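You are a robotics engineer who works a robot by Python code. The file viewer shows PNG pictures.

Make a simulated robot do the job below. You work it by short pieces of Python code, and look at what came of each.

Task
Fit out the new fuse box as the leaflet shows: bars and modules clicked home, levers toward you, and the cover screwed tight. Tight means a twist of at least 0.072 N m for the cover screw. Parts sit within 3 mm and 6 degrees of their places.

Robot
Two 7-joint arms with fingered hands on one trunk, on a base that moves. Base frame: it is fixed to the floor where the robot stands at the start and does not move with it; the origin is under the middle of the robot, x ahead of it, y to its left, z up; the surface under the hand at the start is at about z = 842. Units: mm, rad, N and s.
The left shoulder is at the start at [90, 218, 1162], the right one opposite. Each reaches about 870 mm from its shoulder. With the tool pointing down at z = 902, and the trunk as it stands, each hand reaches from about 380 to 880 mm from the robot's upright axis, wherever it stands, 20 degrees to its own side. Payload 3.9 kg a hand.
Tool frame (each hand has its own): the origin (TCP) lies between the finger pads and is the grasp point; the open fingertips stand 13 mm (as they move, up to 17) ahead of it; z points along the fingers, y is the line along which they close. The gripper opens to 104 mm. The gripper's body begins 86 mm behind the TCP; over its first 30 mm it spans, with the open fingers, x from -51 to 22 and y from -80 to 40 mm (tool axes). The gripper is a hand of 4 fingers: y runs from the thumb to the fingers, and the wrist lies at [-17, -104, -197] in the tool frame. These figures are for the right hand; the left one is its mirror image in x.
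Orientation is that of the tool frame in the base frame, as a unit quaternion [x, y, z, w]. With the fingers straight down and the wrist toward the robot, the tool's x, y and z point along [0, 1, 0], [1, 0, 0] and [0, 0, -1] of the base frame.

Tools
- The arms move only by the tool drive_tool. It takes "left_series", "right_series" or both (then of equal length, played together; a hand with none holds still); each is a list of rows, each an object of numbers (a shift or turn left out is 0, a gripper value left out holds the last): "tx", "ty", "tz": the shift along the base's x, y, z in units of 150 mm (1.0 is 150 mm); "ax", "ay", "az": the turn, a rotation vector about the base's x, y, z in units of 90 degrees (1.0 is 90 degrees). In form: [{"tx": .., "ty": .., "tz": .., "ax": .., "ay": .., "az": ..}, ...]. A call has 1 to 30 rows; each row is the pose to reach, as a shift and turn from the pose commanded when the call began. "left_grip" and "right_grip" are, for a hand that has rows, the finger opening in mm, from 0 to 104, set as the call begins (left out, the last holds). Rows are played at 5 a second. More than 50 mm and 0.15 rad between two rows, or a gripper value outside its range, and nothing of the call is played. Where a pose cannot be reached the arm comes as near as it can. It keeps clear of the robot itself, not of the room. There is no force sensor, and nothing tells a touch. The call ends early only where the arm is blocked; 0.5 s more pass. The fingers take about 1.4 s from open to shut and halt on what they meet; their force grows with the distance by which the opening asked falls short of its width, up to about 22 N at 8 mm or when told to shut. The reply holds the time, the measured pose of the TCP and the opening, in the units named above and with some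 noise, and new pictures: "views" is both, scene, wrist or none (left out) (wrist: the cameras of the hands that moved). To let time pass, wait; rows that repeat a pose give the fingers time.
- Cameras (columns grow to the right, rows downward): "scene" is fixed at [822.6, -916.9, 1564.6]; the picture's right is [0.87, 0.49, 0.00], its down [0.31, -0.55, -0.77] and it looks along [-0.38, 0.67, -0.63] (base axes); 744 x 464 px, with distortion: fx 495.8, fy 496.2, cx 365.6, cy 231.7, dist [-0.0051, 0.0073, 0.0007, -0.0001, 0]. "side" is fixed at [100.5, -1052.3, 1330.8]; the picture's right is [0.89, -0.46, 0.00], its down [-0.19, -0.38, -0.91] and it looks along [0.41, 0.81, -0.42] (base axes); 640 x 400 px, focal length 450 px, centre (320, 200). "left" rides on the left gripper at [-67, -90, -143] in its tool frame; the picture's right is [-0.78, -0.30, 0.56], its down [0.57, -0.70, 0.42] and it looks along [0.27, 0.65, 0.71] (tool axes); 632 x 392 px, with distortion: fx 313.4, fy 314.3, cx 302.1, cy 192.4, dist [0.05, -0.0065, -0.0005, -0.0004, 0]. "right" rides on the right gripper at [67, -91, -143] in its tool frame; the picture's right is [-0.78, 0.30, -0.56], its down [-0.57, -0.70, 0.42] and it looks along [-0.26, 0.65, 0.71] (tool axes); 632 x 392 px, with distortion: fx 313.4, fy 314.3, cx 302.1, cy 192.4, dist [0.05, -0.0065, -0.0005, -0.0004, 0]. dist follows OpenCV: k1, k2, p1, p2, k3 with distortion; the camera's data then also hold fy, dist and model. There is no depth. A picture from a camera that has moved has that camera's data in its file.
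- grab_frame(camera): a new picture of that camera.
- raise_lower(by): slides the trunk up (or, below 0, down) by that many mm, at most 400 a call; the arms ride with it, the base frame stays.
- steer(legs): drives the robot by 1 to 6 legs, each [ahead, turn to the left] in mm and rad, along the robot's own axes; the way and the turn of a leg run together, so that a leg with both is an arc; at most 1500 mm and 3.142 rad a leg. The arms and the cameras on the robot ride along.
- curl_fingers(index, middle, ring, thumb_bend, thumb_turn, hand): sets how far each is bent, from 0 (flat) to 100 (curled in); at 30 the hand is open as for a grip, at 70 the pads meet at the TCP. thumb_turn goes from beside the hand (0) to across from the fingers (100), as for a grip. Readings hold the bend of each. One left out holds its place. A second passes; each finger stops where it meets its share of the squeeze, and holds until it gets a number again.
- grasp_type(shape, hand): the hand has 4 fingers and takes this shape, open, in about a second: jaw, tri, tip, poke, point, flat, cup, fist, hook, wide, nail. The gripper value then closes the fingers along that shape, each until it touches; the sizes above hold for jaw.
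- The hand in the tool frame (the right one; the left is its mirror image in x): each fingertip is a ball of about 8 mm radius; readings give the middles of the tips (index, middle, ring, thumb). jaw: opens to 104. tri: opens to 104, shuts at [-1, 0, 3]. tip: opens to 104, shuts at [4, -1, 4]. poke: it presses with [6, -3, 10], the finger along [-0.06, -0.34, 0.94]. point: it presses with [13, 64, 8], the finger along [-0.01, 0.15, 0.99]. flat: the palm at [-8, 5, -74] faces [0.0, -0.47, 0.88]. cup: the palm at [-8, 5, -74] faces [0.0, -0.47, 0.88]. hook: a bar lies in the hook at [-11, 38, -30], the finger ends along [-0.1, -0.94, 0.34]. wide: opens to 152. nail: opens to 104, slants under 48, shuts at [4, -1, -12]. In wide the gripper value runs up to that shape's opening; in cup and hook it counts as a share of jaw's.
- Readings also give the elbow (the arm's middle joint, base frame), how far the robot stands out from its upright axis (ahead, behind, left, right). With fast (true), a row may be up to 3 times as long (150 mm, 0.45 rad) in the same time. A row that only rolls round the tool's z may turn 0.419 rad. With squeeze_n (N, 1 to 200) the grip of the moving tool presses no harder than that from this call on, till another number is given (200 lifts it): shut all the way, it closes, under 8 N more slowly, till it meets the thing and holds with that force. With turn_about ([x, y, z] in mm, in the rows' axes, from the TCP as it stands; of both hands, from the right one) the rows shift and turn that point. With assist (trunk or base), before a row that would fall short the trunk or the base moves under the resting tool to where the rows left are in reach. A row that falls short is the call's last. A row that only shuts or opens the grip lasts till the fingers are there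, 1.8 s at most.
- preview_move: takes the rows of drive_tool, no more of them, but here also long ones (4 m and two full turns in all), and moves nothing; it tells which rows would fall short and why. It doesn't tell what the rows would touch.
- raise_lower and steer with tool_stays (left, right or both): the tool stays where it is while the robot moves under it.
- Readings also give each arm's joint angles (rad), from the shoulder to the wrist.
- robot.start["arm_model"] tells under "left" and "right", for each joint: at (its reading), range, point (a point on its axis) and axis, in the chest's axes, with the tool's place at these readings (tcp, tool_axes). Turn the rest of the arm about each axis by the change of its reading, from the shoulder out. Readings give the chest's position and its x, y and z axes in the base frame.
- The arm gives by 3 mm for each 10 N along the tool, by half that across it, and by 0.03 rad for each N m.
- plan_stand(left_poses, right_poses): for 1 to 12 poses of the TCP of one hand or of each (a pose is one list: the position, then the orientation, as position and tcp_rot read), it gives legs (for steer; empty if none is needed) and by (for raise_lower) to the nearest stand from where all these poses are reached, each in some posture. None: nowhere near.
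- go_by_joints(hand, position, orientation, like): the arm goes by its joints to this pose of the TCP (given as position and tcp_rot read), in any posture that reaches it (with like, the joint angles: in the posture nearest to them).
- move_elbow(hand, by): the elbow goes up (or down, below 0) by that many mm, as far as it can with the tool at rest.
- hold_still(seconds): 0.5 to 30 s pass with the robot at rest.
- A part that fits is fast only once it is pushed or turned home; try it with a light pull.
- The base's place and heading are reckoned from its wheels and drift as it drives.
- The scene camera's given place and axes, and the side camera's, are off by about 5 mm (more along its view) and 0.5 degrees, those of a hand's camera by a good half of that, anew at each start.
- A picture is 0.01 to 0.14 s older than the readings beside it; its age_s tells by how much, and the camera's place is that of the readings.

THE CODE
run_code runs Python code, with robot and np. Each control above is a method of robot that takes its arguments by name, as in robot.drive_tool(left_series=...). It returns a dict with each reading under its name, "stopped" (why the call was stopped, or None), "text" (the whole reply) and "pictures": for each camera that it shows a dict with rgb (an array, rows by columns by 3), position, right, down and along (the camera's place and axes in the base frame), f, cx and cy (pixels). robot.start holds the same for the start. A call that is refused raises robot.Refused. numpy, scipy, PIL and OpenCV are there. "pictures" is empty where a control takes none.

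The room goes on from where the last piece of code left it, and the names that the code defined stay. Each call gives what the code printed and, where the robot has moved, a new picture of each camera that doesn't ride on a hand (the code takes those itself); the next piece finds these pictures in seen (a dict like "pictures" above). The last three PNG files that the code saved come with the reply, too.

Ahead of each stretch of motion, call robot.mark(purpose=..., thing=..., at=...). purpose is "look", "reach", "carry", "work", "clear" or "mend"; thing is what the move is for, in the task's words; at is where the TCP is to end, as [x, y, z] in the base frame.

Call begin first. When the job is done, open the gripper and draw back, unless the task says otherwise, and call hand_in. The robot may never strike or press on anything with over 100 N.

Request:
begin()

```text
The code runs in /workdir/runs/start0.
time_s: 0.0
left_position: [620.6, 53.4, 1195.3]
left_tcp_rot: [0.707, 0.707, 0.0, 0.0]
left_grip_width: 103.7
left_shape: jaw
left_bend: [30.0, 30.0, 30.0, 30.0, 98.0]
left_fingertips: [[-12.3, 59.0, 3.2], [11.0, 59.7, 4.2], [35.7, 59.9, 0.4], [0.0, -60.4, 1.4]]
left_joint angles: [1.335, 0.449, -0.464, 1.63, 0.695, -2.011, 0.862]
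left_elbow: [373.5, 258.1, 1131.8]
right_position: [407.2, -386.7, 1065.1]
right_tcp_rot: [0.707, 0.707, 0.001, 0.0]
right_grip_width: 103.3
right_shape: jaw
right_bend: [30.0, 30.0, 30.0, 30.0, 98.0]
right_fingertips: [[12.6, 58.8, 2.6], [-11.0, 59.7, 4.2], [-35.0, 58.6, 0.6], [0.0, -60.1, 1.2]]
right_joint angles: [-0.433, 1.297, 0.904, 2.096, -1.679, 1.466, -2.929]
right_elbow: [19.6, -504.4, 1100.4]
trunk travel left (down, up): [-600.0, 340.0]
robot x, y, heading: [2.3, 1.6, -0.002]
stands out: [698.0, 235.0, 331.0, 566.0]
chest position: [0.9, -0.1, 1146.6]
chest axes: [[1.0, 0.0, -0.0002], [0.0, 1.0, 0.0001], [0.0002, -0.0001, 1.0]]
at 0 s; pictures: scene, side
```

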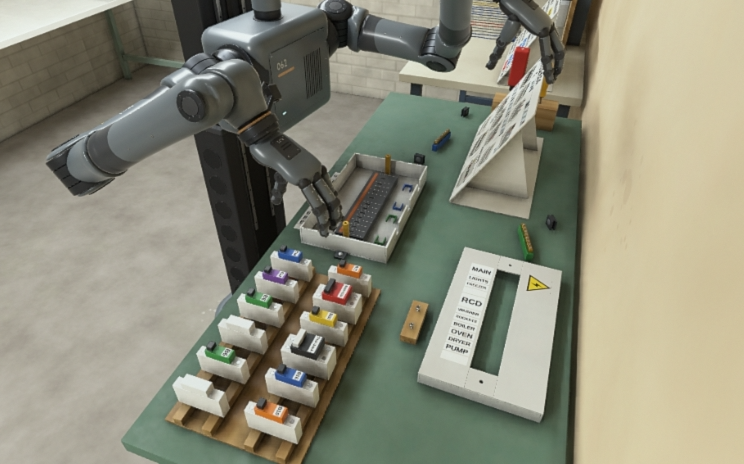

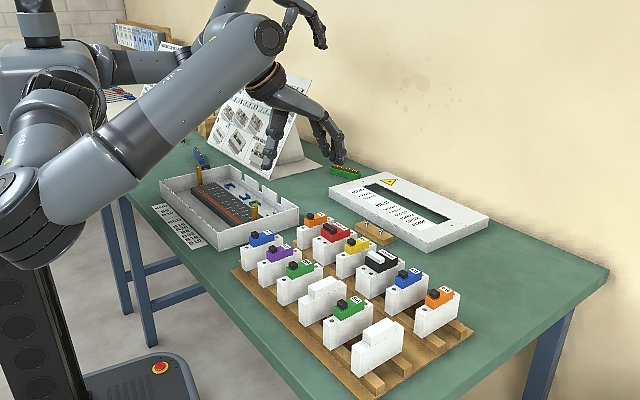

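```python
from PIL import Image
import numpy as np, cv2
P={}
for c in ['scene','side','left','right']:
    r=robot.grab_frame(camera=c)
    P[c]=r['pictures'][c]
    print(c,{k:(v if k!='rgb' else v.shape) for k,v in P[c].items()})
def save(p,name,s=2,box=None):
    im=Image.fromarray(p['rgb'] if isinstance(p,dict) else p)
    if box: im=im.crop(box)
    im=im.resize((int(im.width*s),int(im.height*s)),Image.BICUBIC)
    im.save(name)
save(P['left'],'l.png');save(P['right'],'r.png');save(P['scene'],'s.png')
print(robot.start['arm_model'])
print(robot.start.keys())
```

```text
scene {'position': array([ 822.6, -916.9, 1564.6]), 'right': array([0.8693, 0.4943, 0.    ]), 'down': array([ 0.3135, -0.5512, -0.7732]), 'along': array([-0.3822,  0.6721, -0.6341]), 'f': 495.8, 'cx': 365.6, 'cy': 231.7, 'fy': 496.2, 'dist': array([-0.0051,  0.0073,  0.0007, -0.0001,  0.    ]), 'model': 'radial', 'age_s': 0.053, 'rgb': (464, 744, 3)}
side {'position': array([  100.5, -1052.3,  1330.8]), 'right': array([ 0.8896, -0.4566,  0.    ]), 'down': array([-0.1938, -0.3776, -0.9055]), 'along': array([ 0.4135,  0.8056, -0.4244]), 'f': 449.9, 'cx': 320.0, 'cy': 200.0, 'age_s': 0.037, 'rgb': (400, 640, 3)}
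left {'position': array([ 528.2,  -14.5, 1338.1]), 'right': array([-0.2983, -0.7746, -0.5577]), 'down': array([-0.7019,  0.574 , -0.4218]), 'along': array([ 0.6468,  0.2657, -0.715 ]), 'f': 313.4, 'cx': 302.1, 'cy': 192.4, 'fy': 314.3, 'dist': array([ 0.05  , -0.0065, -0.0005, -0.0004,  0.    ]), 'model': 'radial', 'age_s': 0.045, 'rgb': (392, 632, 3)}
right {'position': array([ 315.9, -320.3, 1207.8]), 'right': array([ 0.296 , -0.7756,  0.5574]), 'down': array([-0.7018, -0.5725, -0.424 ]), 'along': array([ 0.648 , -0.2656, -0.7138]), 'f': 313.4, 'cx': 302.1, 'cy': 192.4, 'fy': 314.3, 'dist': array([ 0.05  , -0.0065, -0.0005, -0.0004,  0.    ]), 'model': 'radial', 'age_s': 0.04, 'rgb': (392, 632, 3)}
{'left': {'at': [1.33518, 0.44855, -0.46478, 1.63066, 0.69447, -2.0101, 0.86254], 'range': [[-1.15192, 2.96706], [-0.40143, 2.56563], [-2.56563, 2.56563], [0.03491, 2.51327], [-2.86234, 2.86234], [-2.00713, 2.00713], [-3.00197, 3.00197]], 'point': [[69.8, 153.7, 0.1], [89.8, 218.6, 15.1], [173.2, 236.7, -0.2], [376.0, 259.0, -15.6], [428.6, 189.1, 56.1], [515.7, 70.0, 245.0], [548.8, 70.0, 201.1]], 'axis': [[0.0, -0.9554, -0.2954], [0.2333, -0.2872, 0.929], [-0.9617, -0.2096, 0.1767], [0.0241, -0.7068, -0.7071], [-0.215, 0.687, -0.6941], [-0.6063, -0.6511, -0.4566], [-0.6015, -0.0002, 0.7989]], 'slides': [False, False, False, False, False, False, False], 'tcp': [620.1, 53.2, 48.5], 'tool_axes': [[-0.0007, 1.0, -0.0003], [1.0, 0.0007, -0.0004], [-0.0004, -0.0003, -1.0]]}, 'right': {'at': [-0.43319, 1.29713, 0.90443, 2.09684, -1.67918, 1.4659, -2.92866], 'range': [[-1.15192, 2.96706], [-0.40143, 2.56563], [-2.56563, 2.56563], [0.03491, 2.51327], [-2.86234, 2.86234], [-2.00713, 2.00713], [-3.00197, 3.00197]], 'point': [[69.8, -153.4, 0.1], [61.2, -222.3, 1.9], [41.4, -304.6, -17.4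], [20.3, -505.6, -48.9], [118.5, -511.7, 6.8], [302.6, -402.8, 115.2], [335.7, -402.8, 71.2]], 'axis': [[0.0, -0.9553, 0.2957], [-0.9077, 0.1241, 0.4009], [-0.2278, -0.948, -0.2223], [-0.4956, -0.0836, 0.8645], [0.8392, 0.2104, 0.5015], [-0.1689, 0.9774, -0.1274], [0.602, 0.0, -0.7985]], 'slides': [False, False, False, False, False, False, False], 'tcp': [407.1, -386.0, -81.4], 'tool_axes': [[-0.0002, 1.0, -0.0002], [1.0, 0.0002, 0.0002], [0.0002, -0.0002, -1.0]]}}
dict_keys(['stopped', 'text', 'time_s', 'left_position', 'left_tcp_rot', 'left_grip_width', 'left_shape', 'left_bend', 'left_fingertips', 'left_joint angles', 'left_elbow', 'right_position', 'right_tcp_rot', 'right_grip_width', 'right_shape', 'right_bend', 'right_fingertips', 'right_joint angles', 'right_elbow', 'trunk travel left (down, up)', 'robot x, y, heading', 'stands out', 'chest position', 'chest axes', 'pictures', 'arm_model'])
at 0 s; pictures: l.png, r.png, s.png
```

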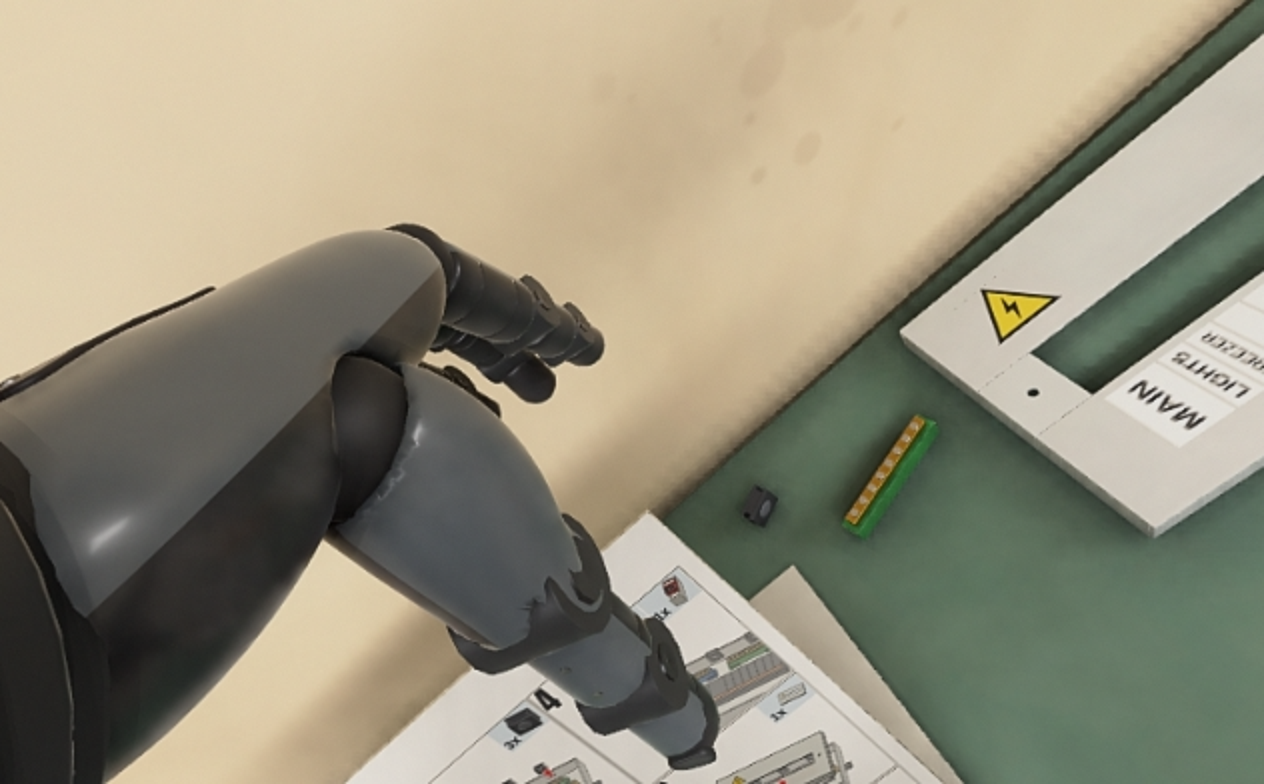

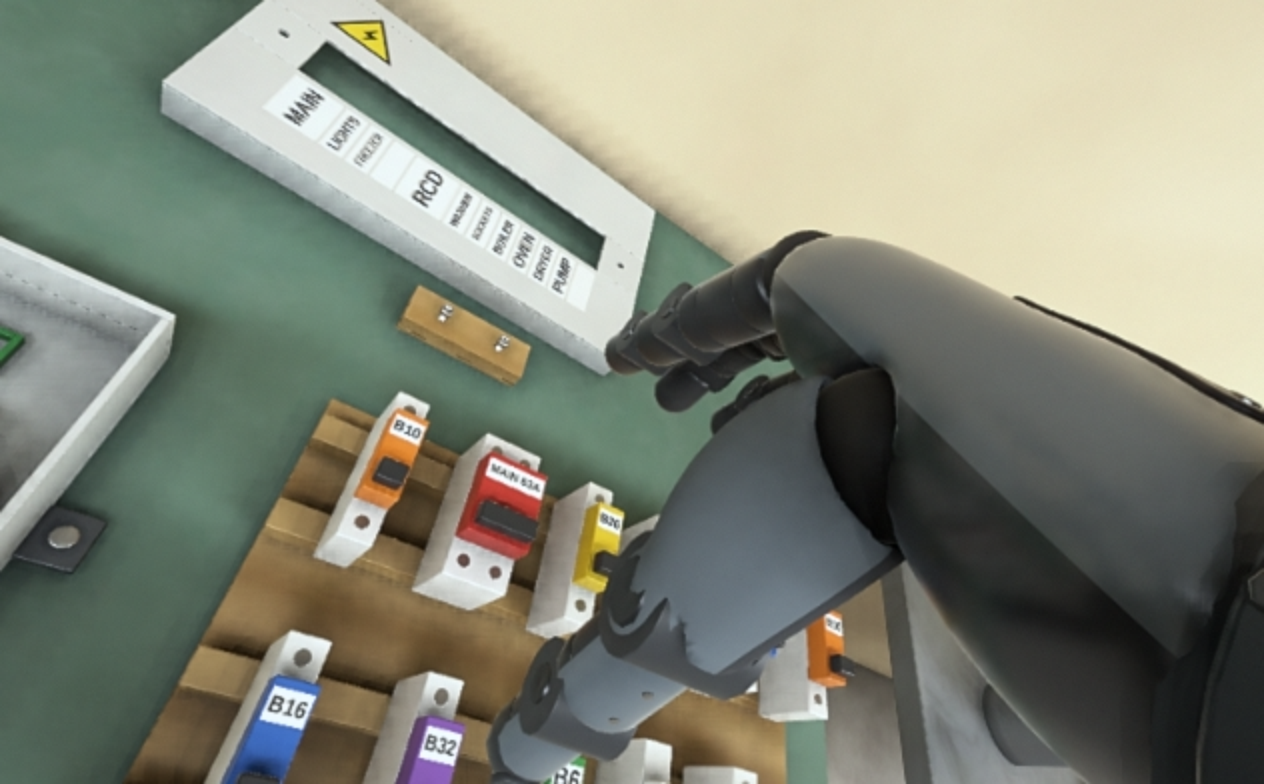

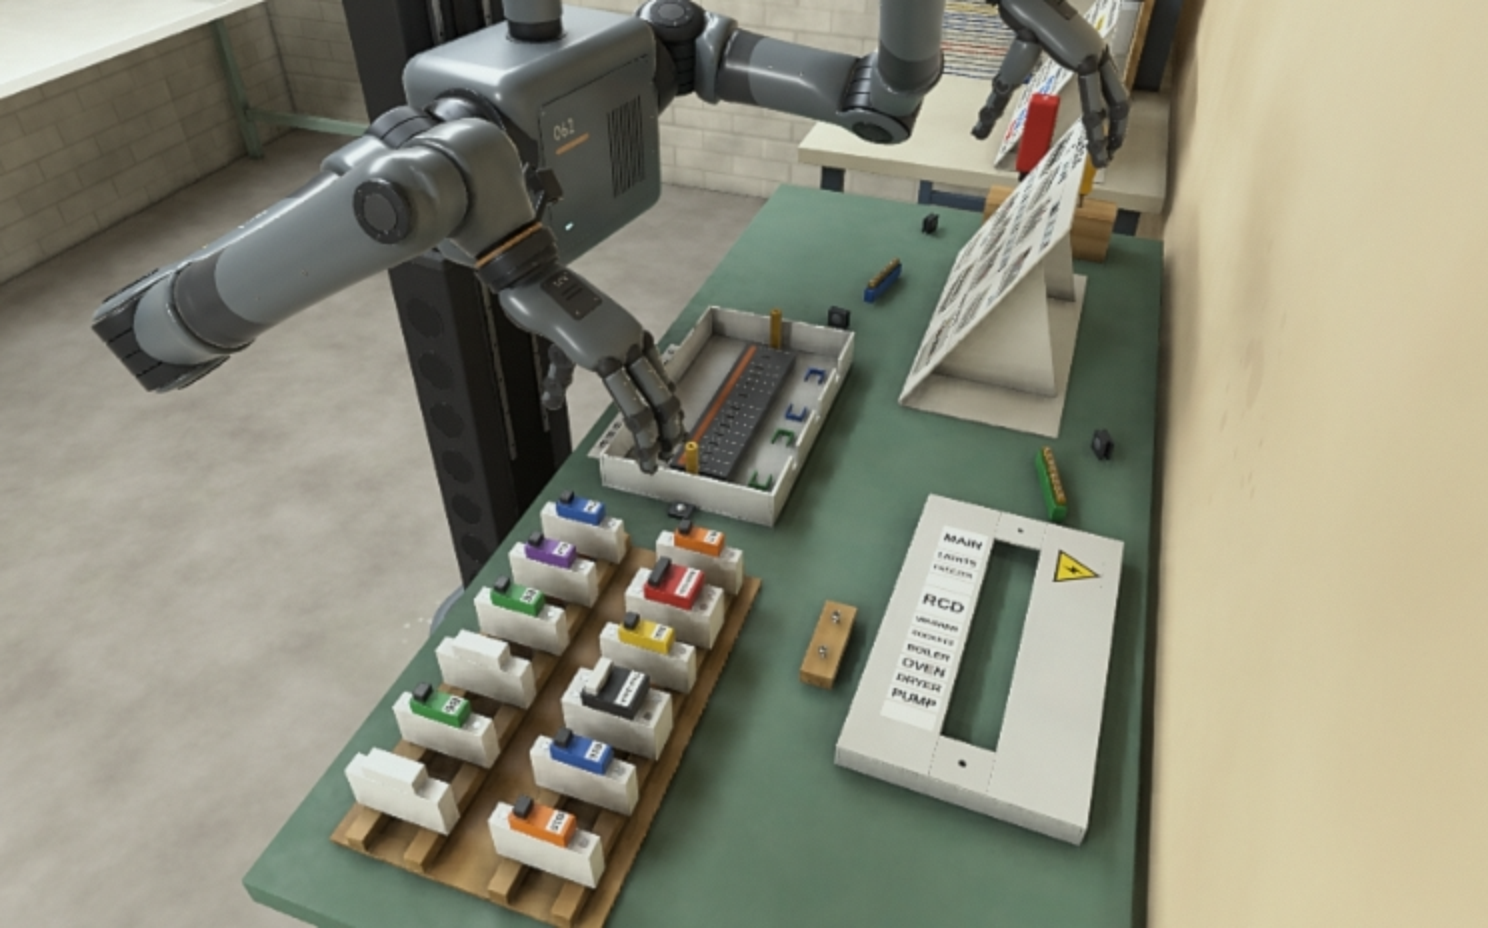

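```python
def avg(c,n=6):
    ps=[robot.grab_frame(camera=c)['pictures'][c] for i in range(n)]
    p=dict(ps[-1]); p['rgb']=np.mean([q['rgb'].astype(float) for q in ps],0).round().astype(np.uint8)
    for k in ['position','right','down','along']: p[k]=np.mean([q[k] for q in ps],0)
    return p
for c in ['scene','side','left','right']: P[c]=avg(c)
P0=dict(P)
save(P['side'],'a.png',5,(130,60,380,260))
save(P['side'],'b.png',5,(220,190,500,400))
save(P['scene'],'c.png',5,(280,30,580,280))
```

```text
at 0 s; pictures: a.png, b.png, c.png
```

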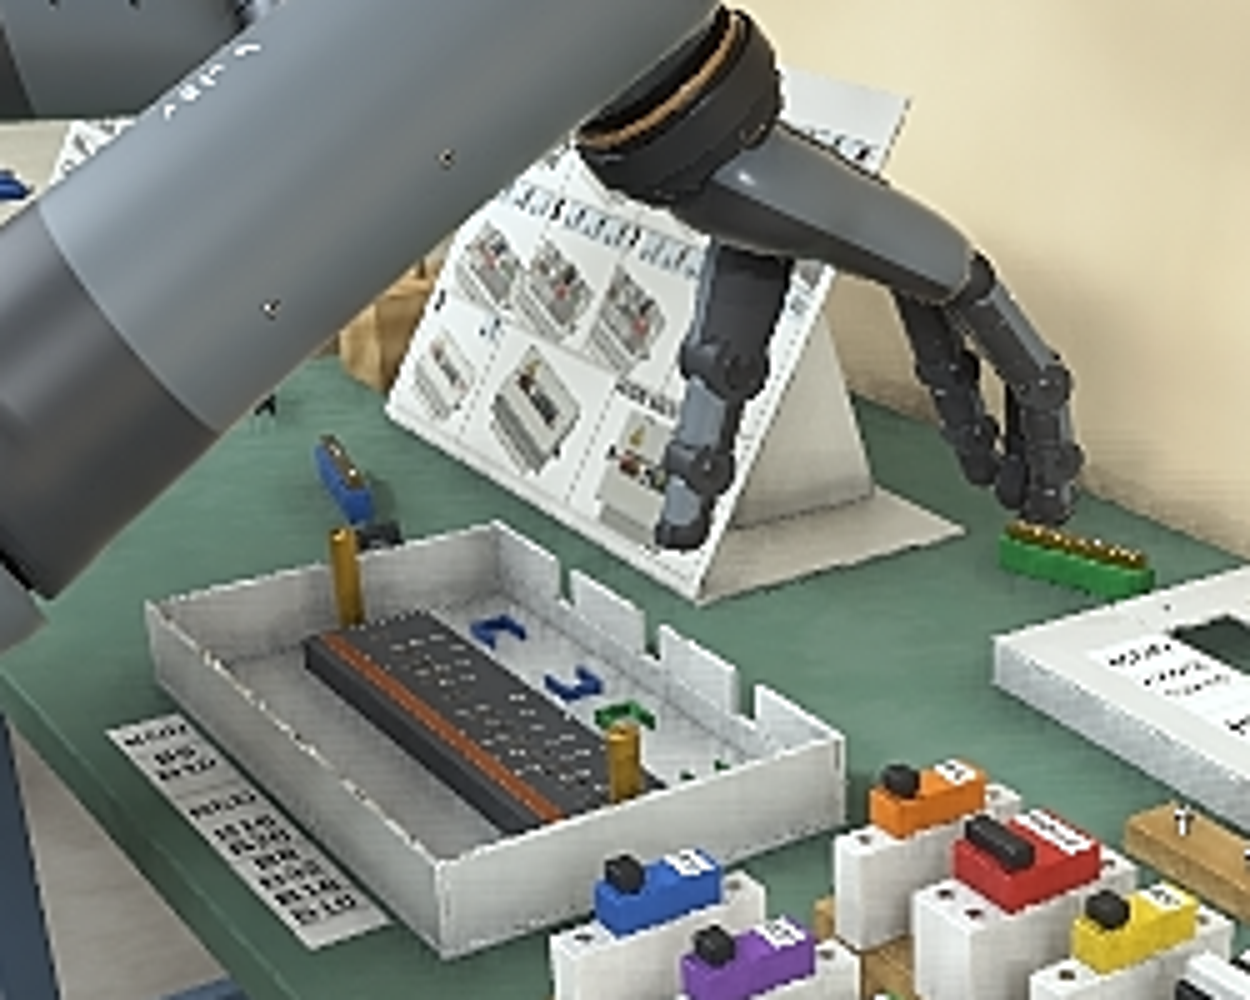

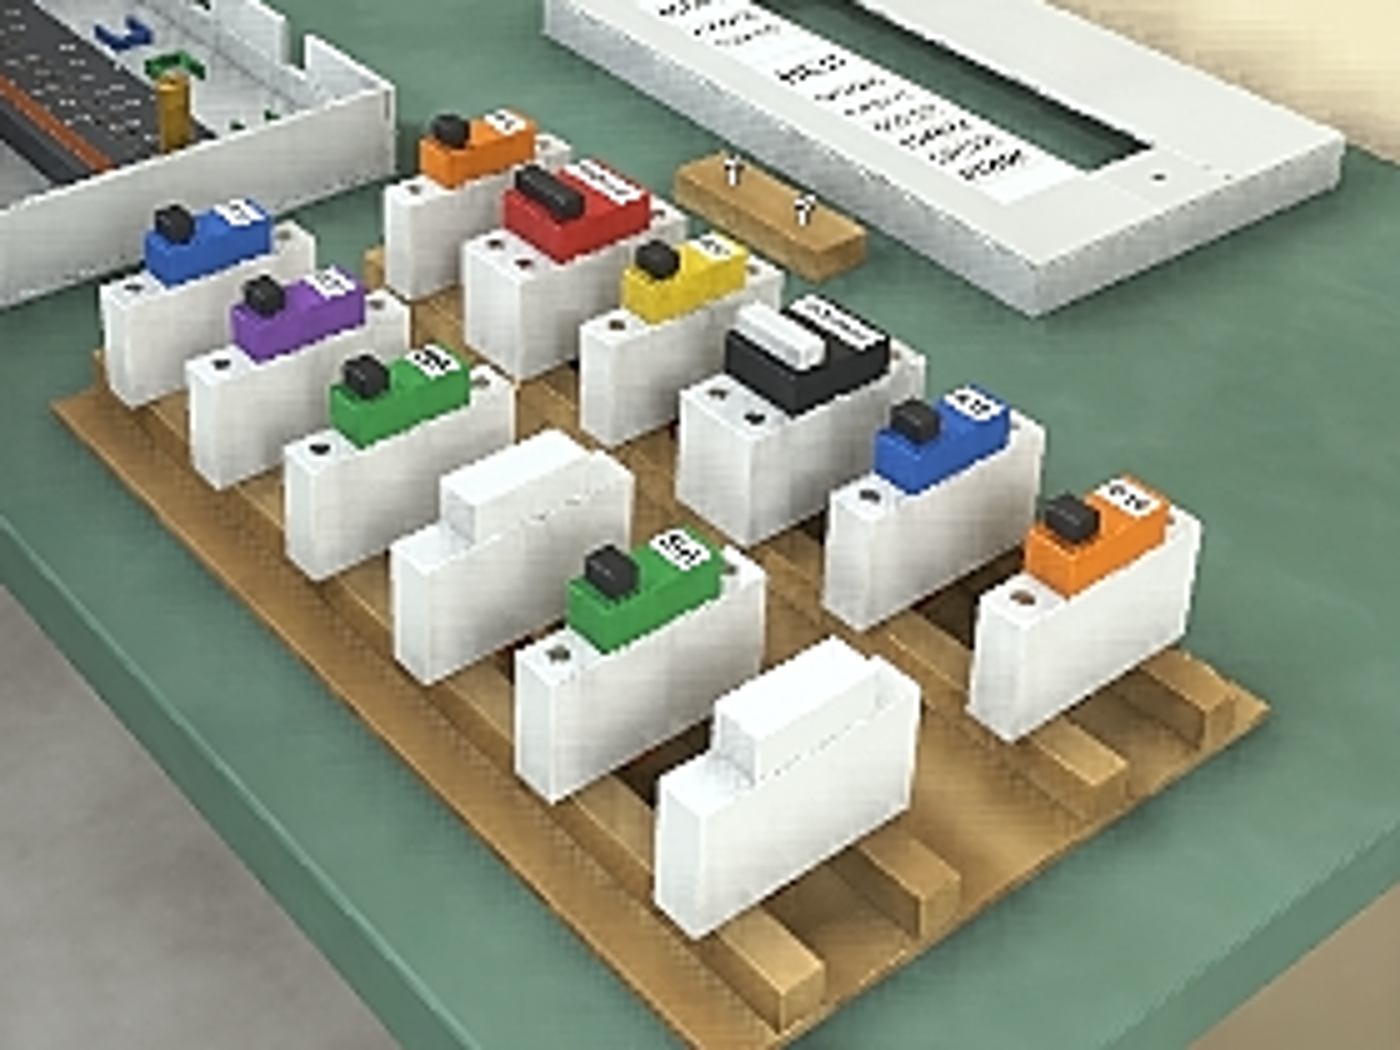

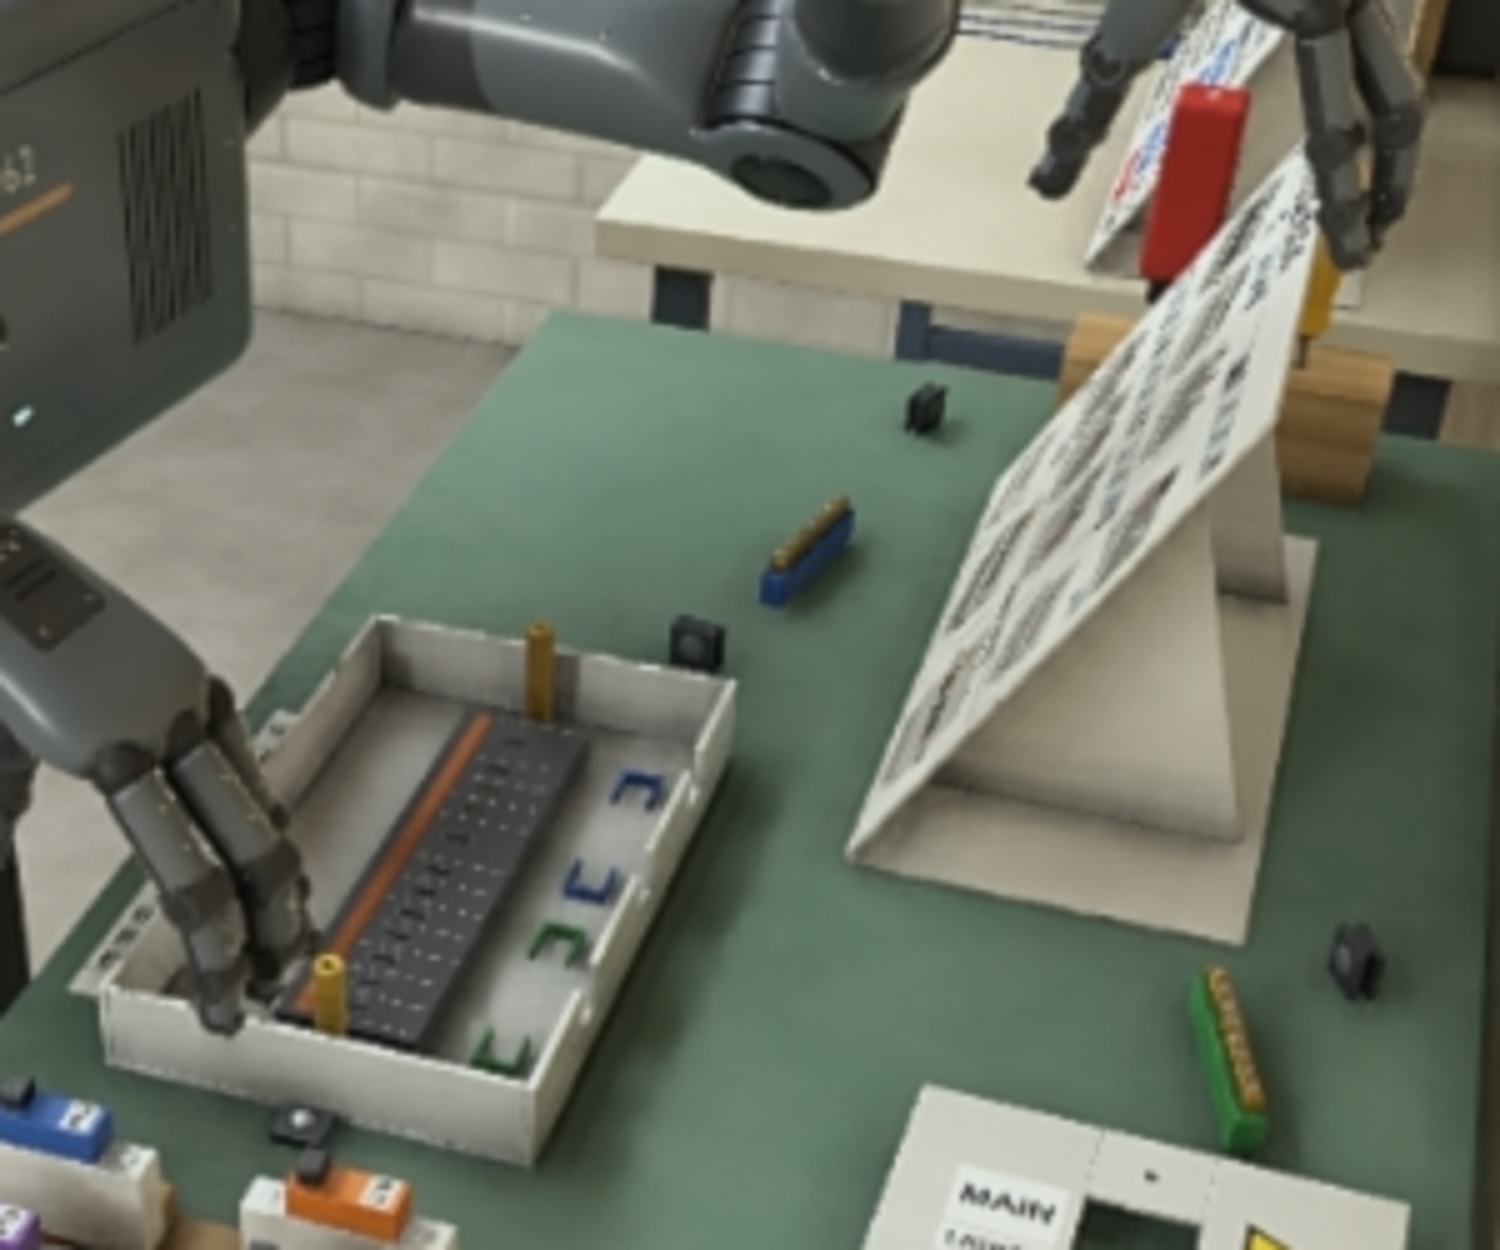

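```python
from scipy.spatial.transform import Rotation as Rot
def K(p): return np.array([[p['f'],0,p['cx']],[0,p.get('fy',p['f']),p['cy']],[0,0,1.]])
def D(p): return np.array(p.get('dist',np.zeros(5)),float)
def RC(p):
    M=np.array([p['right'],p['down'],p['along']],float)
    U,S,Vt=np.linalg.svd(M); return U@Vt
def ray(p,uv):
    n=cv2.undistortPoints(np.array([[uv]],float),K(p),D(p))[0,0]
    d=RC(p).T@np.array([n[0],n[1],1]); return np.array(p['position'],float),d/np.linalg.norm(d)
def onz(p,uv,z):
    o,d=ray(p,uv); return o+d*(z-o[2])/d[2]
def proj(p,X):
    X=np.atleast_2d(np.array(X,float)); c=(X-p['position'])@RC(p).T
    uv,_=cv2.projectPoints(c,np.zeros(3),np.zeros(3),K(p),D(p)); return uv[:,0]
def tri(*obs):
    A=np.zeros((3,3));b=np.zeros(3);rs=[]
    for p,uv in obs:
        o,d=ray(p,uv);M=np.eye(3)-np.outer(d,d);A+=M;b+=M@o;rs.append((o,M))
    X=np.linalg.solve(A,b); return X,[round(float(np.linalg.norm(M@(X-o))),1) for o,M in rs]
np.set_printoptions(precision=1,suppress=True,linewidth=160)
S,Sd=P['scene'],P['side']
def sc(x,y): return (280+x/5-.4,30+y/5-.4)
def sd(x,y): return (130+x/5-.4,60+y/5-.4)
for n,a,b in [('leaf BR',(848,857),(698,603)),('leaf BL',(992,490),(385,412)),('leaf TR',(1305,150),(910,97)),('post R',(328,963),(623,733)),('post L',(541,627),(343,535)),('box FR top',(103,992),(441,867)),('box BR top',(535,1090),(840,732)),('box BL top',(736,680),(497,522)),('box FL top',(379,617),(147,603)),('cover FL',(926,1085),(995,640)),('base',(1245,943),(965,530))]:
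    print(n,*tri((S,sc(*a)),(Sd,sd(*b))))
for n,a in [('grom1',(925,425)),('blue0',(772,603)),('blue1',(848,540)),('grom2',(697,665)),('grom3',(1355,990)),('flat',(300,1130)),('green0',(1205,1020)),('green1',(1245,1150)),('block',(1365,500)),('tab',(548,313))]:
    print(n,onz(S,sc(*a),842))
```

```text
leaf BR [508.4  55.8 842.8] [0.3, 0.3]
leaf BL [437.1 462.6 845.9] [4.1, 4.1]
leaf TR [ 649.9  105.3 1152.4] [50.8, 50.8]
post R [ 372.3 -213.5  907.6] [0.6, 0.6]
post L [321.9  79.3 907.8] [0.7, 0.7]
box FR top [ 280.1 -252.7  883.9] [1.7, 1.7]
box BR top [ 474.5 -216.2  884.6] [2.8, 2.8]
box BL top [415.6 118.9 884.8] [1.9, 1.9]
box FL top [221.2  84.5 884.4] [2.9, 2.9]
cover FL [ 609.8 -110.4  863.5] [1.2, 1.2]
base [697.6  90.8 840.4] [2.3, 2.3]
grom1 [370.4 525.5 842. ]
blue0 [375.5 267.3 842. ]
blue1 [385.2 358.4 842. ]
grom2 [366.5 184.3 842. ]
grom3 [753.2  74.7 842. ]
flat [ 378.4 -249.9  842. ]
green0 [698.8  18.6 842. ]
green1 [738.7 -59.7 842. ]
block [642.1 563.1 842. ]
tab [ 78.4 559.1 842. ]
at 0 s; pictures: none, as the robot has not moved
```

```python
print(tri((S,sc(1275,425)),(Sd,sd(910,97))))
print(tri((S,sc(1275,425)),(P['left'],(648/2,511/2))))
print(tri((S,sc(1245,943)),(P['left'],(793/2,565/2))))
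st=robot.start
CMD={h:[np.array(st[h+'_position'],float),Rot.from_quat([2**-.5,2**-.5,0,0])] for h in ['left','right']}
R0=Rot.from_quat([2**-.5,2**-.5,0,0])
def RZ(d): return Rot.from_euler('z',d,degrees=True)
def RY(d): return Rot.from_euler('y',d,degrees=True)
def RX(d): return Rot.from_euler('x',d,degrees=True)
CAMT={}
for h in ['left','right']:
    p=P[h]; Rm=R0.as_matrix()
    CAMT[h]=(Rm.T@(p['position']-CMD[h][0]), RC(p)@Rm)
print(CAMT)
def vcam(h,pos,R):
    p=dict(P0[h]); Rm=R.as_matrix(); p['position']=np.array(pos)+Rm@CAMT[h][0]
    M=CAMT[h][1]@Rm.T; p['right'],p['down'],p['along']=M; return p
MASK={}
m=np.zeros((392,632),np.uint8)
cv2.fillPoly(m,[(np.array([(0,390),(215,285),(390,222),(440,235),(605,340),(560,400),(500,415),(610,570),(690,640),(720,770),(660,784),(450,650),(330,540),(190,784),(0,784)])/2).astype(np.int32)],1)
MASK['left']=m
m=np.zeros((392,632),np.uint8)
cv2.fillPoly(m,[(np.array([(1264,420),(1020,295),(820,228),(605,345),(660,410),(710,430),(600,560),(490,740),(500,784),(560,784),(760,690),(900,565),(1030,784),(1264,784)])/2).astype(np.int32)],1)
MASK['right']=m
def vis(h,p,X):
    X=np.atleast_2d(X); uv=proj(p,X); z=(X-p['position'])@p['along']
    ok=(z>30)&(uv[:,0]>3)&(uv[:,0]<628)&(uv[:,1]>3)&(uv[:,1]<388)
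    i=np.clip(uv,0,[631,391]).astype(int)
    return ok&(MASK[h][i[:,1],i[:,0]]==0),uv
```

```text
(array([ 657.7,   80.7, 1104.1]), [3.1, 3.1])
(array([ 661.1,   75.1, 1105. ]), [2.0, 2.0])
(array([701.6,  81.4, 846. ]), [2.4, 2.4])
{'left': (array([ -67.9,  -92.4, -142.8]), array([[-0.8, -0.3,  0.6],
       [ 0.6, -0.7,  0.4],
       [ 0.3,  0.6,  0.7]])), 'right': (array([  66.4,  -91.3, -142.7]), array([[-0.8,  0.3, -0.6],
       [-0.6, -0.7,  0.4],
       [-0.3,  0.6,  0.7]]))}
at 0 s; pictures: none, as the robot has not moved
```

```python
np.set_printoptions(precision=2,suppress=True,linewidth=160)
LBR=np.array([508.4,55.8,843]);LBL=np.array([437,463,843.]);LTR=np.array([659,80,1104.])
a,b=np.meshgrid(np.linspace(0,1,12),np.linspace(0,1,9))
LG=LBR+a.reshape(-1,1)*(LBL-LBR)+b.reshape(-1,1)*(LTR-LBR)
ln=np.cross(LTR-LBR,LBL-LBR);ln/=np.linalg.norm(ln);print(ln)
rng=np.random.default_rng(0);res=[]
for i in range(15000):
    pos=np.array([rng.uniform(330,470),rng.uniform(230,480),rng.uniform(950,1150)])
    yaw,pit,rol=rng.uniform(-20,45),rng.uniform(-45,5),rng.uniform(-30,30)
    R=RZ(yaw)*RY(pit)*RX(rol)*R0
    tips=pos+R.apply([[0,75,12],[0,-69,12],[45,75,10],[0,80,-60]])
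    if ((tips-LBR)@ln).min()<45: continue
    p=vcam('left',pos,R); ok,uv=vis('left',p,LG)
    if ok.mean()<.93: continue
    U=uv.reshape(9,12,2);A=np.abs(np.cross(U[1:,1:]-U[1:,:-1],U[1:,1:]-U[:-1,1:]))
    res.append((np.sqrt(np.percentile(A,10))/37.5,ok.mean(),pos,yaw,pit,rol))
res.sort(key=lambda r:-r[0])
for r in res[:15]: print(np.round(r[:2],2),r[2],np.round(r[3:]))
```

```text
[-0.85 -0.15  0.5 ]
[0.73 0.94] [ 380.53  457.21 1131.7 ] [-18. -26.   2.]
[0.69 0.95] [ 332.18  448.54 1122.09] [  6. -12. -22.]
[0.69 0.94] [ 333.31  411.01 1140.13] [-20. -32.  12.]
[0.68 0.97] [ 340.88  479.54 1089.8 ] [  5. -17. -28.]
[0.66 0.95] [ 377.17  470.18 1148.65] [  6. -12. -28.]
[0.66 0.94] [ 363.14  470.8  1016.49] [  0. -32. -28.]
[0.65 0.94] [ 362.13  477.35 1118.53] [  3. -21. -29.]
[0.64 0.95] [ 364.48  465.82 1128.52] [ 13.   3. -27.]
[0.64 0.94] [343.55 469.72 992.64] [ -2. -40. -20.]
[0.64 0.94] [ 389.98  474.86 1134.04] [-11.  -9. -15.]
[0.63 0.94] [349.66 476.18 982.51] [  1. -42. -25.]
[0.61 0.94] [ 332.55  454.89 1061.31] [-19. -37.  -1.]
[0.6  0.95] [ 382.11  478.94 1114.89] [-15. -15. -16.]
[0.59 0.94] [ 368.39  460.72 1141.99] [  4.   2. -27.]
at 0 s; pictures: none, as the robot has not moved
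```

```python
from scipy.spatial.transform import Slerp
LAST={'r':robot.start}
def meas(h,r=None):
    r=r or LAST['r']; return np.array(r[h+'_position'],float),Rot.from_quat(r[h+'_tcp_rot'])
def path(h,wps,v=40,w=.13,smooth=True):
    # wps: (pos,R[,step mm per row])
    ps=[CMD[h][0]];Rs=[CMD[h][1]];T=[0.]
    for wp in wps:
        p=np.array(wp[0],float) if wp[0] is not None else ps[-1]; R=wp[1] if wp[1] is not None else Rs[-1]
        vv=wp[2] if len(wp)>2 else v
        ww=wp[3] if len(wp)>3 else w
        t=max(np.linalg.norm(p-ps[-1])/vv,(R*Rs[-1].inv()).magnitude()/ww,1e-3)
        ps.append(p);Rs.append(R);T.append(T[-1]+t)
    return np.array(T),np.array(ps),Rs
def sample(pth,n=None):
    T,ps,Rs=pth; n=n or max(1,int(np.ceil(T[-1]-1e-6)))
    ts=np.linspace(0,T[-1],n+1)[1:]; sl=Slerp(T,Rot.concatenate(Rs))
    return [(np.array([np.interp(t,T,ps[:,k]) for k in range(3)]),sl(min(t,T[-1]))) for t in ts]
def rows(h,poses):
    p0,R0_=CMD[h];out=[]
    for p,R in poses:
        d=(p-p0)/150; a=(R*R0_.inv()).as_rotvec()/(np.pi/2)
        out.append(dict(tx=float(d[0]),ty=float(d[1]),tz=float(d[2]),ax=float(a[0]),ay=float(a[1]),az=float(a[2])))
    return out
def report(r,hs):
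    for h in hs:
        p,R=meas(h,r); e=(R*CMD[h][1].inv()).as_rotvec()
        print(h,'pos',p,'err',p-CMD[h][0],'roterr deg',np.degrees(e),'grip',r[h+'_grip_width'],'q',np.array(r[h+'_joint angles']),'elbow',np.array(r[h+'_elbow']))
    print('t',r['time_s'],'stopped',r['stopped'])
def play(left=None,right=None,quiet=False,**kw):
    ser={h:s for h,s in (('left',left),('right',right)) if s}
    n=max(len(s) for s in ser.values())
    for h in ser: ser[h]=list(ser[h])+[ser[h][-1]]*(n-len(ser[h]))
    i=0
    while i<n:
        a={h+'_series':rows(h,s[i:i+30]) for h,s in ser.items()}
        r=robot.drive_tool(**a,**kw); LAST['r']=r
        kw={k:v for k,v in kw.items() if not k.endswith('_grip')}
        for h,s in ser.items(): CMD[h]=list(s[i:i+30][-1])
        if r['stopped']:
            print('STOPPED',r['text']); break
        i+=30
    if not quiet: report(r,ser)
    return r
def go(h,wps,grip=None,v=40,w=.13,hold=0,**kw):
    s=sample(path(h,wps,v,w)); s+= [s[-1]]*hold
    if grip is not None: kw[h+'_grip']=grip
    return play(**{h:s},**kw)
def prev(h,wps,v=100,w=.4):
    s=sample(path(h,wps,v,w))
    r=robot.preview_move(**{h+'_series':rows(h,s[:30])}); print(len(s),r['text'][:900]); return r
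w1=[([480,130,1195],RY(-12)*R0),([410,240,1140],RZ(-5)*RY(-25)*R0)]
w2=[([380,420,1115],RZ(-5)*RY(-25)*RX(-5)*R0)]
prev('left',w1+w2)
for wp in (w1[-1],w2[-1]):
    p=vcam('left',*wp);ok,uv=vis('left',p,LG);print(ok.reshape(9,12)[::-1,::-1].astype(int)); print(uv[[0,11,96,107]])
```

```text
5 left hand would fall short: row 2, 3, 4, 5 (row 2: joint 4, 6 at its end (1 is at the shoulder); short by 6.0 mm and 0.017 rad; another posture of the arm reaches the last pose; with assist the robot looks for a place from which the rows are in reach)
left fingertips at the last pose, as now bent (base frame): [[433.0, 403.0, 1138.0], [437.0, 425.0, 1136.0], [438.0, 450.0, 1138.0], [326.0, 424.0, 1089.0]]
[[1 1 0 0 0 0 0 1 1 1 1 1]
 [1 1 0 0 0 1 1 1 1 1 1 1]
 [1 1 0 0 0 1 1 1 1 1 1 1]
 [1 1 0 0 0 1 1 1 1 1 1 1]
 [0 1 1 0 0 1 1 1 1 1 1 1]
 [0 0 1 0 0 1 1 1 1 1 1 1]
 [0 0 0 0 1 1 1 1 1 1 1 1]
 [0 0 0 0 0 1 1 1 1 1 1 1]
 [0 0 0 0 0 0 1 1 1 1 1 1]]
[[601.78 270.9 ]
 [313.76 523.83]
 [399.51  77.98]
 [154.42 302.14]]
[[0 0 1 1 1 1 1 1 1 1 0 0]
 [1 0 1 1 1 1 1 1 1 1 1 0]
 [1 1 1 1 1 1 1 1 1 1 1 1]
 [1 1 1 1 1 1 1 1 1 1 1 1]
 [1 1 1 1 1 1 1 1 1 1 1 1]
 [0 1 1 1 1 1 1 1 1 1 1 1]
 [1 1 1 1 1 1 1 1 1 1 1 0]
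 [1 1 1 1 1 1 1 1 1 1 0 0]
 [0 1 1 1 1 1 1 1 1 0 0 0]]
[[701.37 167.12]
 [406.13 410.82]
 [501.81 -21.72]
 [238.81 192.3 ]]
at 0 s; pictures: scene, side
```

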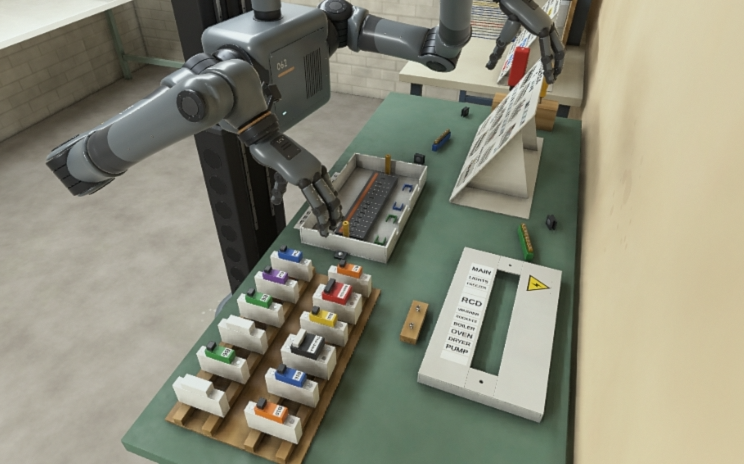

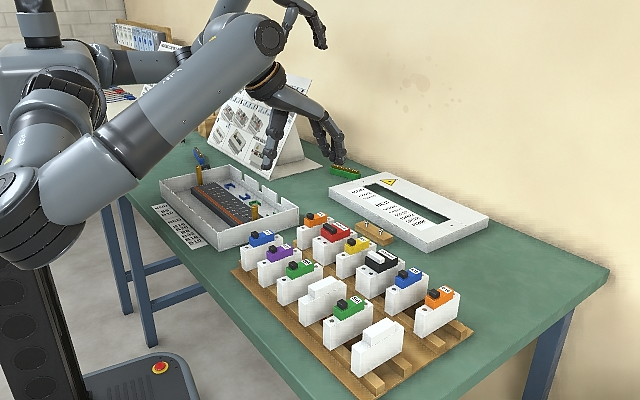

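```python
AM=robot.start['arm_model']
def rodr(a,t):
    Kx=np.array([[0,-a[2],a[1]],[a[2],0,-a[0]],[-a[1],a[0],0]]);return np.eye(3)+np.sin(t)*Kx+(1-np.cos(t))*Kx@Kx
AX={h:np.array(AM[h]['axis'])/np.linalg.norm(AM[h]['axis'],axis=1,keepdims=True) for h in AM}
PT={h:np.array(AM[h]['point']) for h in AM};Q0={h:np.array(AM[h]['at']) for h in AM};RG={h:np.array(AM[h]['range']) for h in AM}
def fk(h,q):
    R=np.eye(3);t=np.zeros(3);ps=[];as_=[]
    for i in range(7):
        ps.append(R@PT[h][i]+t);as_.append(R@AX[h][i])
        Ri=rodr(AX[h][i],q[i]-Q0[h][i]); t=t+R@(PT[h][i]-Ri@PT[h][i]); R=R@Ri
    return R@np.array(AM[h]['tcp'])+t,R@np.array(AM[h]['tool_axes']).T,np.array(ps),np.array(as_)
def tochest(stand,p,R):
    x,y,hd,z=stand; Rb=RZ(hd); return Rb.inv().apply(np.array(p)-[x,y,z]),(Rb.inv()*R).as_matrix()
def ik(h,stand,p,R,q,it=60,mid=0.0):
    pt,Rt=tochest(stand,p,R);q=np.array(q,float);lo,hi=RG[h][:,0]+.02,RG[h][:,1]-.02
    for k in range(it):
        pp,RR,ps,as_=fk(h,q); er=cv2.Rodrigues(Rt@RR.T)[0][:,0]; e=np.r_[(pt-pp)/300,er]
        if np.linalg.norm(e)<1e-3 and (mid==0 or k>it//2): break
        J=np.vstack([np.cross(as_,pp-ps).T/300,as_.T])
        Jp=J.T@np.linalg.inv(J@J.T+1e-3*np.eye(6)); dq=Jp@e
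        if mid and k<it//2:
            u=(q-(lo+hi)/2)/((hi-lo)/2); dq+=(np.eye(7)-Jp@J)@(-mid*u**5)
        dq*=min(1,.4/(np.abs(dq).max()+1e-9)); q=np.clip(q+dq,lo,hi)
    return q,np.linalg.norm(e)
def margin(h,q): return np.minimum(q-RG[h][:,0],RG[h][:,1]-q).min()
def sols(h,stand,p,R,n=25):
    out=[]
    for i in range(n):
        q,e=ik(h,stand,p,R,rng.uniform(RG[h][:,0],RG[h][:,1]),80,.3)
        if e<3e-3 and not any(np.abs(q-o).max()<.35 for o in out): out.append(q)
    return sorted(out,key=lambda q:-margin(h,q))
def world(stand,X): return RZ(stand[2]).apply(X)+[stand[0],stand[1],stand[3]]
for stand in [(0,0,0,1147),(-150,-80,10,1147),(-150,-80,10,1300),(-100,-80,10,1400)]:
  print(stand)
  for h,p in [('left',[380,312,860]),('left',[410,0,860]),('right',[350,-60,900])]:
    for q in sols(h,stand,p,RZ(10)*R0,15)[:4]: print('  ',h,p,q,round(margin(h,q),2),world(stand,fk(h,q)[2][3]).round())
```

```text
(0, 0, 0, 1147)
   left [380, 312, 860] [-0.75  1.48  0.48  2.39 -2.26  0.96 -2.19] 0.13 [   9.  508. 1148.]
   left [410, 0, 860] [ 1.87  0.66 -1.83  2.1  -2.08  1.29 -0.99] 0.41 [ 360.  264. 1267.]
   left [410, 0, 860] [-0.05 -0.12 -0.9   2.11 -0.67 -1.75  0.77] 0.26 [ 75. 166. 862.]
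   left [410, 0, 860] [-0.06 -0.09 -0.59  2.33  2.62  1.77 -2.69] 0.18 [ 78. 180. 860.]
(-150, -80, 10, 1147)
   left [380, 312, 860] [ 1.34  1.48 -1.61  1.72 -1.89  0.65 -2.37] 0.63 [ -12.  424. 1206.]
   left [380, 312, 860] [ 0.92  1.45 -1.1   1.72 -1.97  0.79 -2.46] 0.54 [ -29.  433. 1158.]
   left [380, 312, 860] [ 0.35  1.11 -0.51  1.99  0.69 -1.14  0.8 ] 0.52 [ -60.  412. 1027.]
   left [380, 312, 860] [ 0.27  0.3  -0.01  1.91  0.23 -1.51  0.17] 0.5 [-25. 248. 888.]
   left [410, 0, 860] [ 1.66  0.69 -1.7   1.63 -2.09  1.05 -1.62] 0.78 [ 163.  268. 1214.]
   left [410, 0, 860] [ 0.99  0.61 -1.22  1.88  0.49 -1.47  1.44] 0.54 [ 119.  295. 1034.]
   left [410, 0, 860] [ 0.55  0.16 -0.75  1.77 -0.01 -1.62  0.91] 0.39 [ 54. 191. 912.]
   left [410, 0, 860] [ 2.25  0.31 -2.42  1.58 -1.55  0.48 -1.41] 0.14 [ 144.  123. 1332.]
   right [350, -60, 900] [ 1.51  1.1  -1.49  2.08 -2.16  1.2  -1.67] 0.44 [ 228. -418. 1210.]
   right [350, -60, 900] [ 0.47  0.55 -0.77  2.25  0.21 -1.75  1.05] 0.25 [ 135. -380.  932.]
   right [350, -60, 900] [ 1.13  1.08 -1.38  2.35  0.63 -1.4   1.63] 0.17 [ 215. -442. 1126.]
(-150, -80, 10, 1300)
   left [380, 312, 860] [ 0.76  1.21 -1.43  1.71  0.39 -0.6   1.39] 0.81 [  -9.  417. 1232.]
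   left [380, 312, 860] [ 0.13  0.29 -0.12  1.63  0.19 -1.08  0.2 ] 0.69 [ -66.  240. 1028.]
   left [380, 312, 860] [ 0.97  1.21 -1.46  1.47 -2.23  0.51 -2.21] 0.63 [  21.  412. 1265.]
   left [380, 312, 860] [ 0.14  0.27  0.21  1.53 -2.78  1.08  2.95] 0.06 [ -64.  245. 1030.]
   left [410, 0, 860] [ 0.41  0.16 -0.87  1.47 -0.13 -1.23  1.03] 0.56 [  15.  189. 1043.]
   left [410, 0, 860] [ 1.47  0.44 -1.87  1.37 -2.31  0.88 -1.44] 0.56 [ 181.  223. 1285.]
   left [410, 0, 860] [ 0.17 -0.3  -0.44  1.38 -0.53 -1.1   0.59] 0.1 [ -33.   66. 1036.]
   right [350, -60, 900] [ 0.07  0.26 -0.71  1.93 -0.21 -1.35  0.79] 0.58 [  10. -332. 1018.]
   right [350, -60, 900] [ 1.46  0.83 -1.83  1.88 -2.47  1.01 -1.35] 0.39 [ 256. -358. 1318.]
(-100, -80, 10, 1400)
   left [380, 312, 860] [ 0.34  1.   -1.1   1.52  0.13 -0.54  1.29] 0.99 [ -12.  389. 1239.]
   left [380, 312, 860] [-0.02  0.28 -0.17  1.5   0.16 -0.81  0.2 ] 0.68 [ -59.  230. 1120.]
   left [380, 312, 860] [ 0.59  1.08 -1.17  1.39 -2.52  0.46 -2.19] 0.34 [  33.  402. 1285.]
   left [380, 312, 860] [ 0.04 -0.03  0.47  1.42 -2.84  0.87  2.54] 0.02 [ -33.  162. 1112.]
   left [410, 0, 860] [ 0.46  0.32 -1.23  1.37 -0.11 -1.06  1.43] 0.73 [  66.  231. 1152.]
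   left [410, 0, 860] [ 1.29  0.32 -1.95  1.28 -2.54  0.87 -1.24] 0.33 [ 220.  204. 1320.]
   left [410, 0, 860] [ 0.11 -0.03 -0.4   1.43  2.84  0.96 -2.61] 0.02 [  -9.  141. 1116.]
   right [350, -60, 900] [ 0.5   0.72 -1.43  1.85 -0.08 -1.17  1.64] 0.66 [ 178. -418. 1200.]
   right [350, -60, 900] [-0.1   0.24 -0.79  1.77 -0.4  -1.08  0.91] 0.65 [   5. -338. 1114.]
   right [350, -60, 900] [ 1.37  0.58 -2.01  1.77 -2.68  1.03 -1.05] 0.18 [ 312. -303. 1365.]
at 0 s; pictures: none, as the robot has not moved
```

```python
keys=[('left',[380,312,860],0,0),('left',[370,525,860],10,0),('left',[366,184,860],10,0),('left',[410,30,860],10,0),('left',[540,560,1000],10,0),('left',[322,79,1080],10,0),
('right',[325,50,900],10,0),('right',[366,-180,900],10,0),('right',[350,-330,920],10,0),('right',[400,-620,920],10,0),('right',[520,-620,920],10,0),('right',[720,-20,860],25,0),('right',[753,75,860],25,0),('right',[730,-260,865],10,0),('right',[430,-110,860],10,0),
('left',[410,240,1140],-5,-25),('left',[380,420,1115],-5,-25)]
qA=np.array([.5,.6,-1.1,1.7,0,-1.1,1.2]);qB=np.array([1,.9,-1.3,1.7,-2.1,.9,-1.9])
for stand in [(0,0,0,1250),(0,0,0,1350),(0,0,0,1450),(-60,0,0,1250),(-60,0,0,1350),(-120,0,0,1250),(-120,0,0,1350)]:
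  for nm,qq in (('A',qA),('B',qB)):
    o=[]
    for h,p,yw,pt in keys:
        q,e=ik(h,stand,p,RZ(yw)*RY(pt)*R0,qq,80,.3); o.append('%5.2f'%margin(h,q) if e<3e-3 else '  -- ')
    print(stand,nm,' '.join(o))
```

```text
(0, 0, 0, 1250) A  0.17   --   0.10  0.45  0.78   --   0.34   --   0.09  0.59  1.02  0.78   --   1.16  0.24   --    -- 
(0, 0, 0, 1250) B  0.23  0.54  0.08  0.49   --    --   0.37  0.03  0.13   --    --    --    --    --   0.22   --    -- 
(0, 0, 0, 1350) A  0.47  0.64  0.41  0.68  0.87  0.03  0.54  0.25  0.33  0.94  0.86  0.49   --   0.78  0.54   --    -- 
(0, 0, 0, 1350) B  0.11  0.63   --   0.37   --    --   0.40   --   0.29   --    --    --    --    --    --    --   0.12
(0, 0, 0, 1450) A  0.85  0.85  0.79  0.70  1.10  0.17  0.72  0.61  0.64  0.93   --    --    --    --   0.92  0.09  0.39
(0, 0, 0, 1450) B  0.03  0.58   --   0.25   --   0.18  0.22   --   0.22  0.42   --    --    --    --    --   0.02   -- 
(-60, 0, 0, 1250) A  0.27  0.68  0.22  0.45  0.98   --   0.39  0.09  0.18   --   1.02   --    --   0.55  0.39   --   0.03
(-60, 0, 0, 1250) B  0.40   --   0.20  0.52   --   0.09  0.47  0.22  0.32   --    --    --    --    --   0.34   --    -- 
(-60, 0, 0, 1350) A  0.57  0.91  0.51  0.71  1.10  0.14  0.62  0.36  0.38  1.01  0.34   --    --    --   0.68   --   0.16
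(-60, 0, 0, 1350) B  0.20  0.71   --   0.38   --   0.12  0.37  0.11  0.41   --    --    --    --    --   0.12   --   0.26
(-120, 0, 0, 1250) A  0.42  0.73  0.36  0.52  1.13   --   0.46  0.25  0.25  1.02  0.36   --    --    --   0.58   --   0.17
(-120, 0, 0, 1250) B  0.53   --   0.31  0.57   --   0.26  0.56  0.42  0.40   --    --    --    --    --   0.48  0.20  0.13
(-120, 0, 0, 1350) A  0.70  1.02  0.65  0.74  1.06  0.14  0.72  0.50  0.48  0.86   --    --    --    --   0.86  0.12  0.36
(-120, 0, 0, 1350) B  0.31  0.44  0.11  0.44   --   0.29  0.38  0.24  0.56   --    --    --    --    --   0.28  0.20  0.44
at 0 s; pictures: none, as the robot has not moved
```

```python
robot.mark(purpose='look',thing='leaflet',at=[620,53,1195])
r=robot.raise_lower(by=280,tool_stays='left'); LAST['r']=r
print(r['text'])
```

```text
time_s: 4.6
left_position: [620.1, 53.5, 1195.5]
left_tcp_rot: [0.706, 0.708, 0.0, 0.0]
left_grip_width: 103.7
left_shape: jaw
left_bend: [30.0, 30.0, 30.0, 30.0, 98.0]
left_fingertips: [[-12.3, 59.0, 3.2], [11.0, 59.7, 4.2], [35.7, 59.9, 0.4], [0.0, -60.4, 1.4]]
left_joint angles: [0.768, 0.489, -0.742, 1.805, 0.379, -1.58, 0.974]
left_elbow: [300.4, 308.4, 1260.1]
right_position: [407.8, -386.7, 1345.8]
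right_tcp_rot: [0.707, 0.707, 0.001, 0.0]
right_grip_width: 103.3
right_shape: jaw
right_bend: [30.0, 30.0, 30.0, 30.0, 98.0]
right_fingertips: [[12.6, 58.8, 2.6], [-11.0, 59.7, 4.2], [-34.8, 59.5, 0.2], [0.0, -60.1, 1.2]]
right_joint angles: [-0.431, 1.295, 0.902, 2.096, -1.681, 1.466, -2.929]
right_elbow: [21.3, -505.8, 1376.5]
trunk travel left (down, up): [-880.0, 60.0]
robot x, y, heading: [2.3, 1.6, -0.002]
stands out: [698.0, 235.0, 383.0, 566.0]
chest position: [0.1, 0.5, 1427.4]
chest axes: [[1.0, 0.0, -0.0001], [0.0, 1.0, 0.0001], [0.0001, -0.0001, 1.0]]
at 5 s; pictures: scene, side
```

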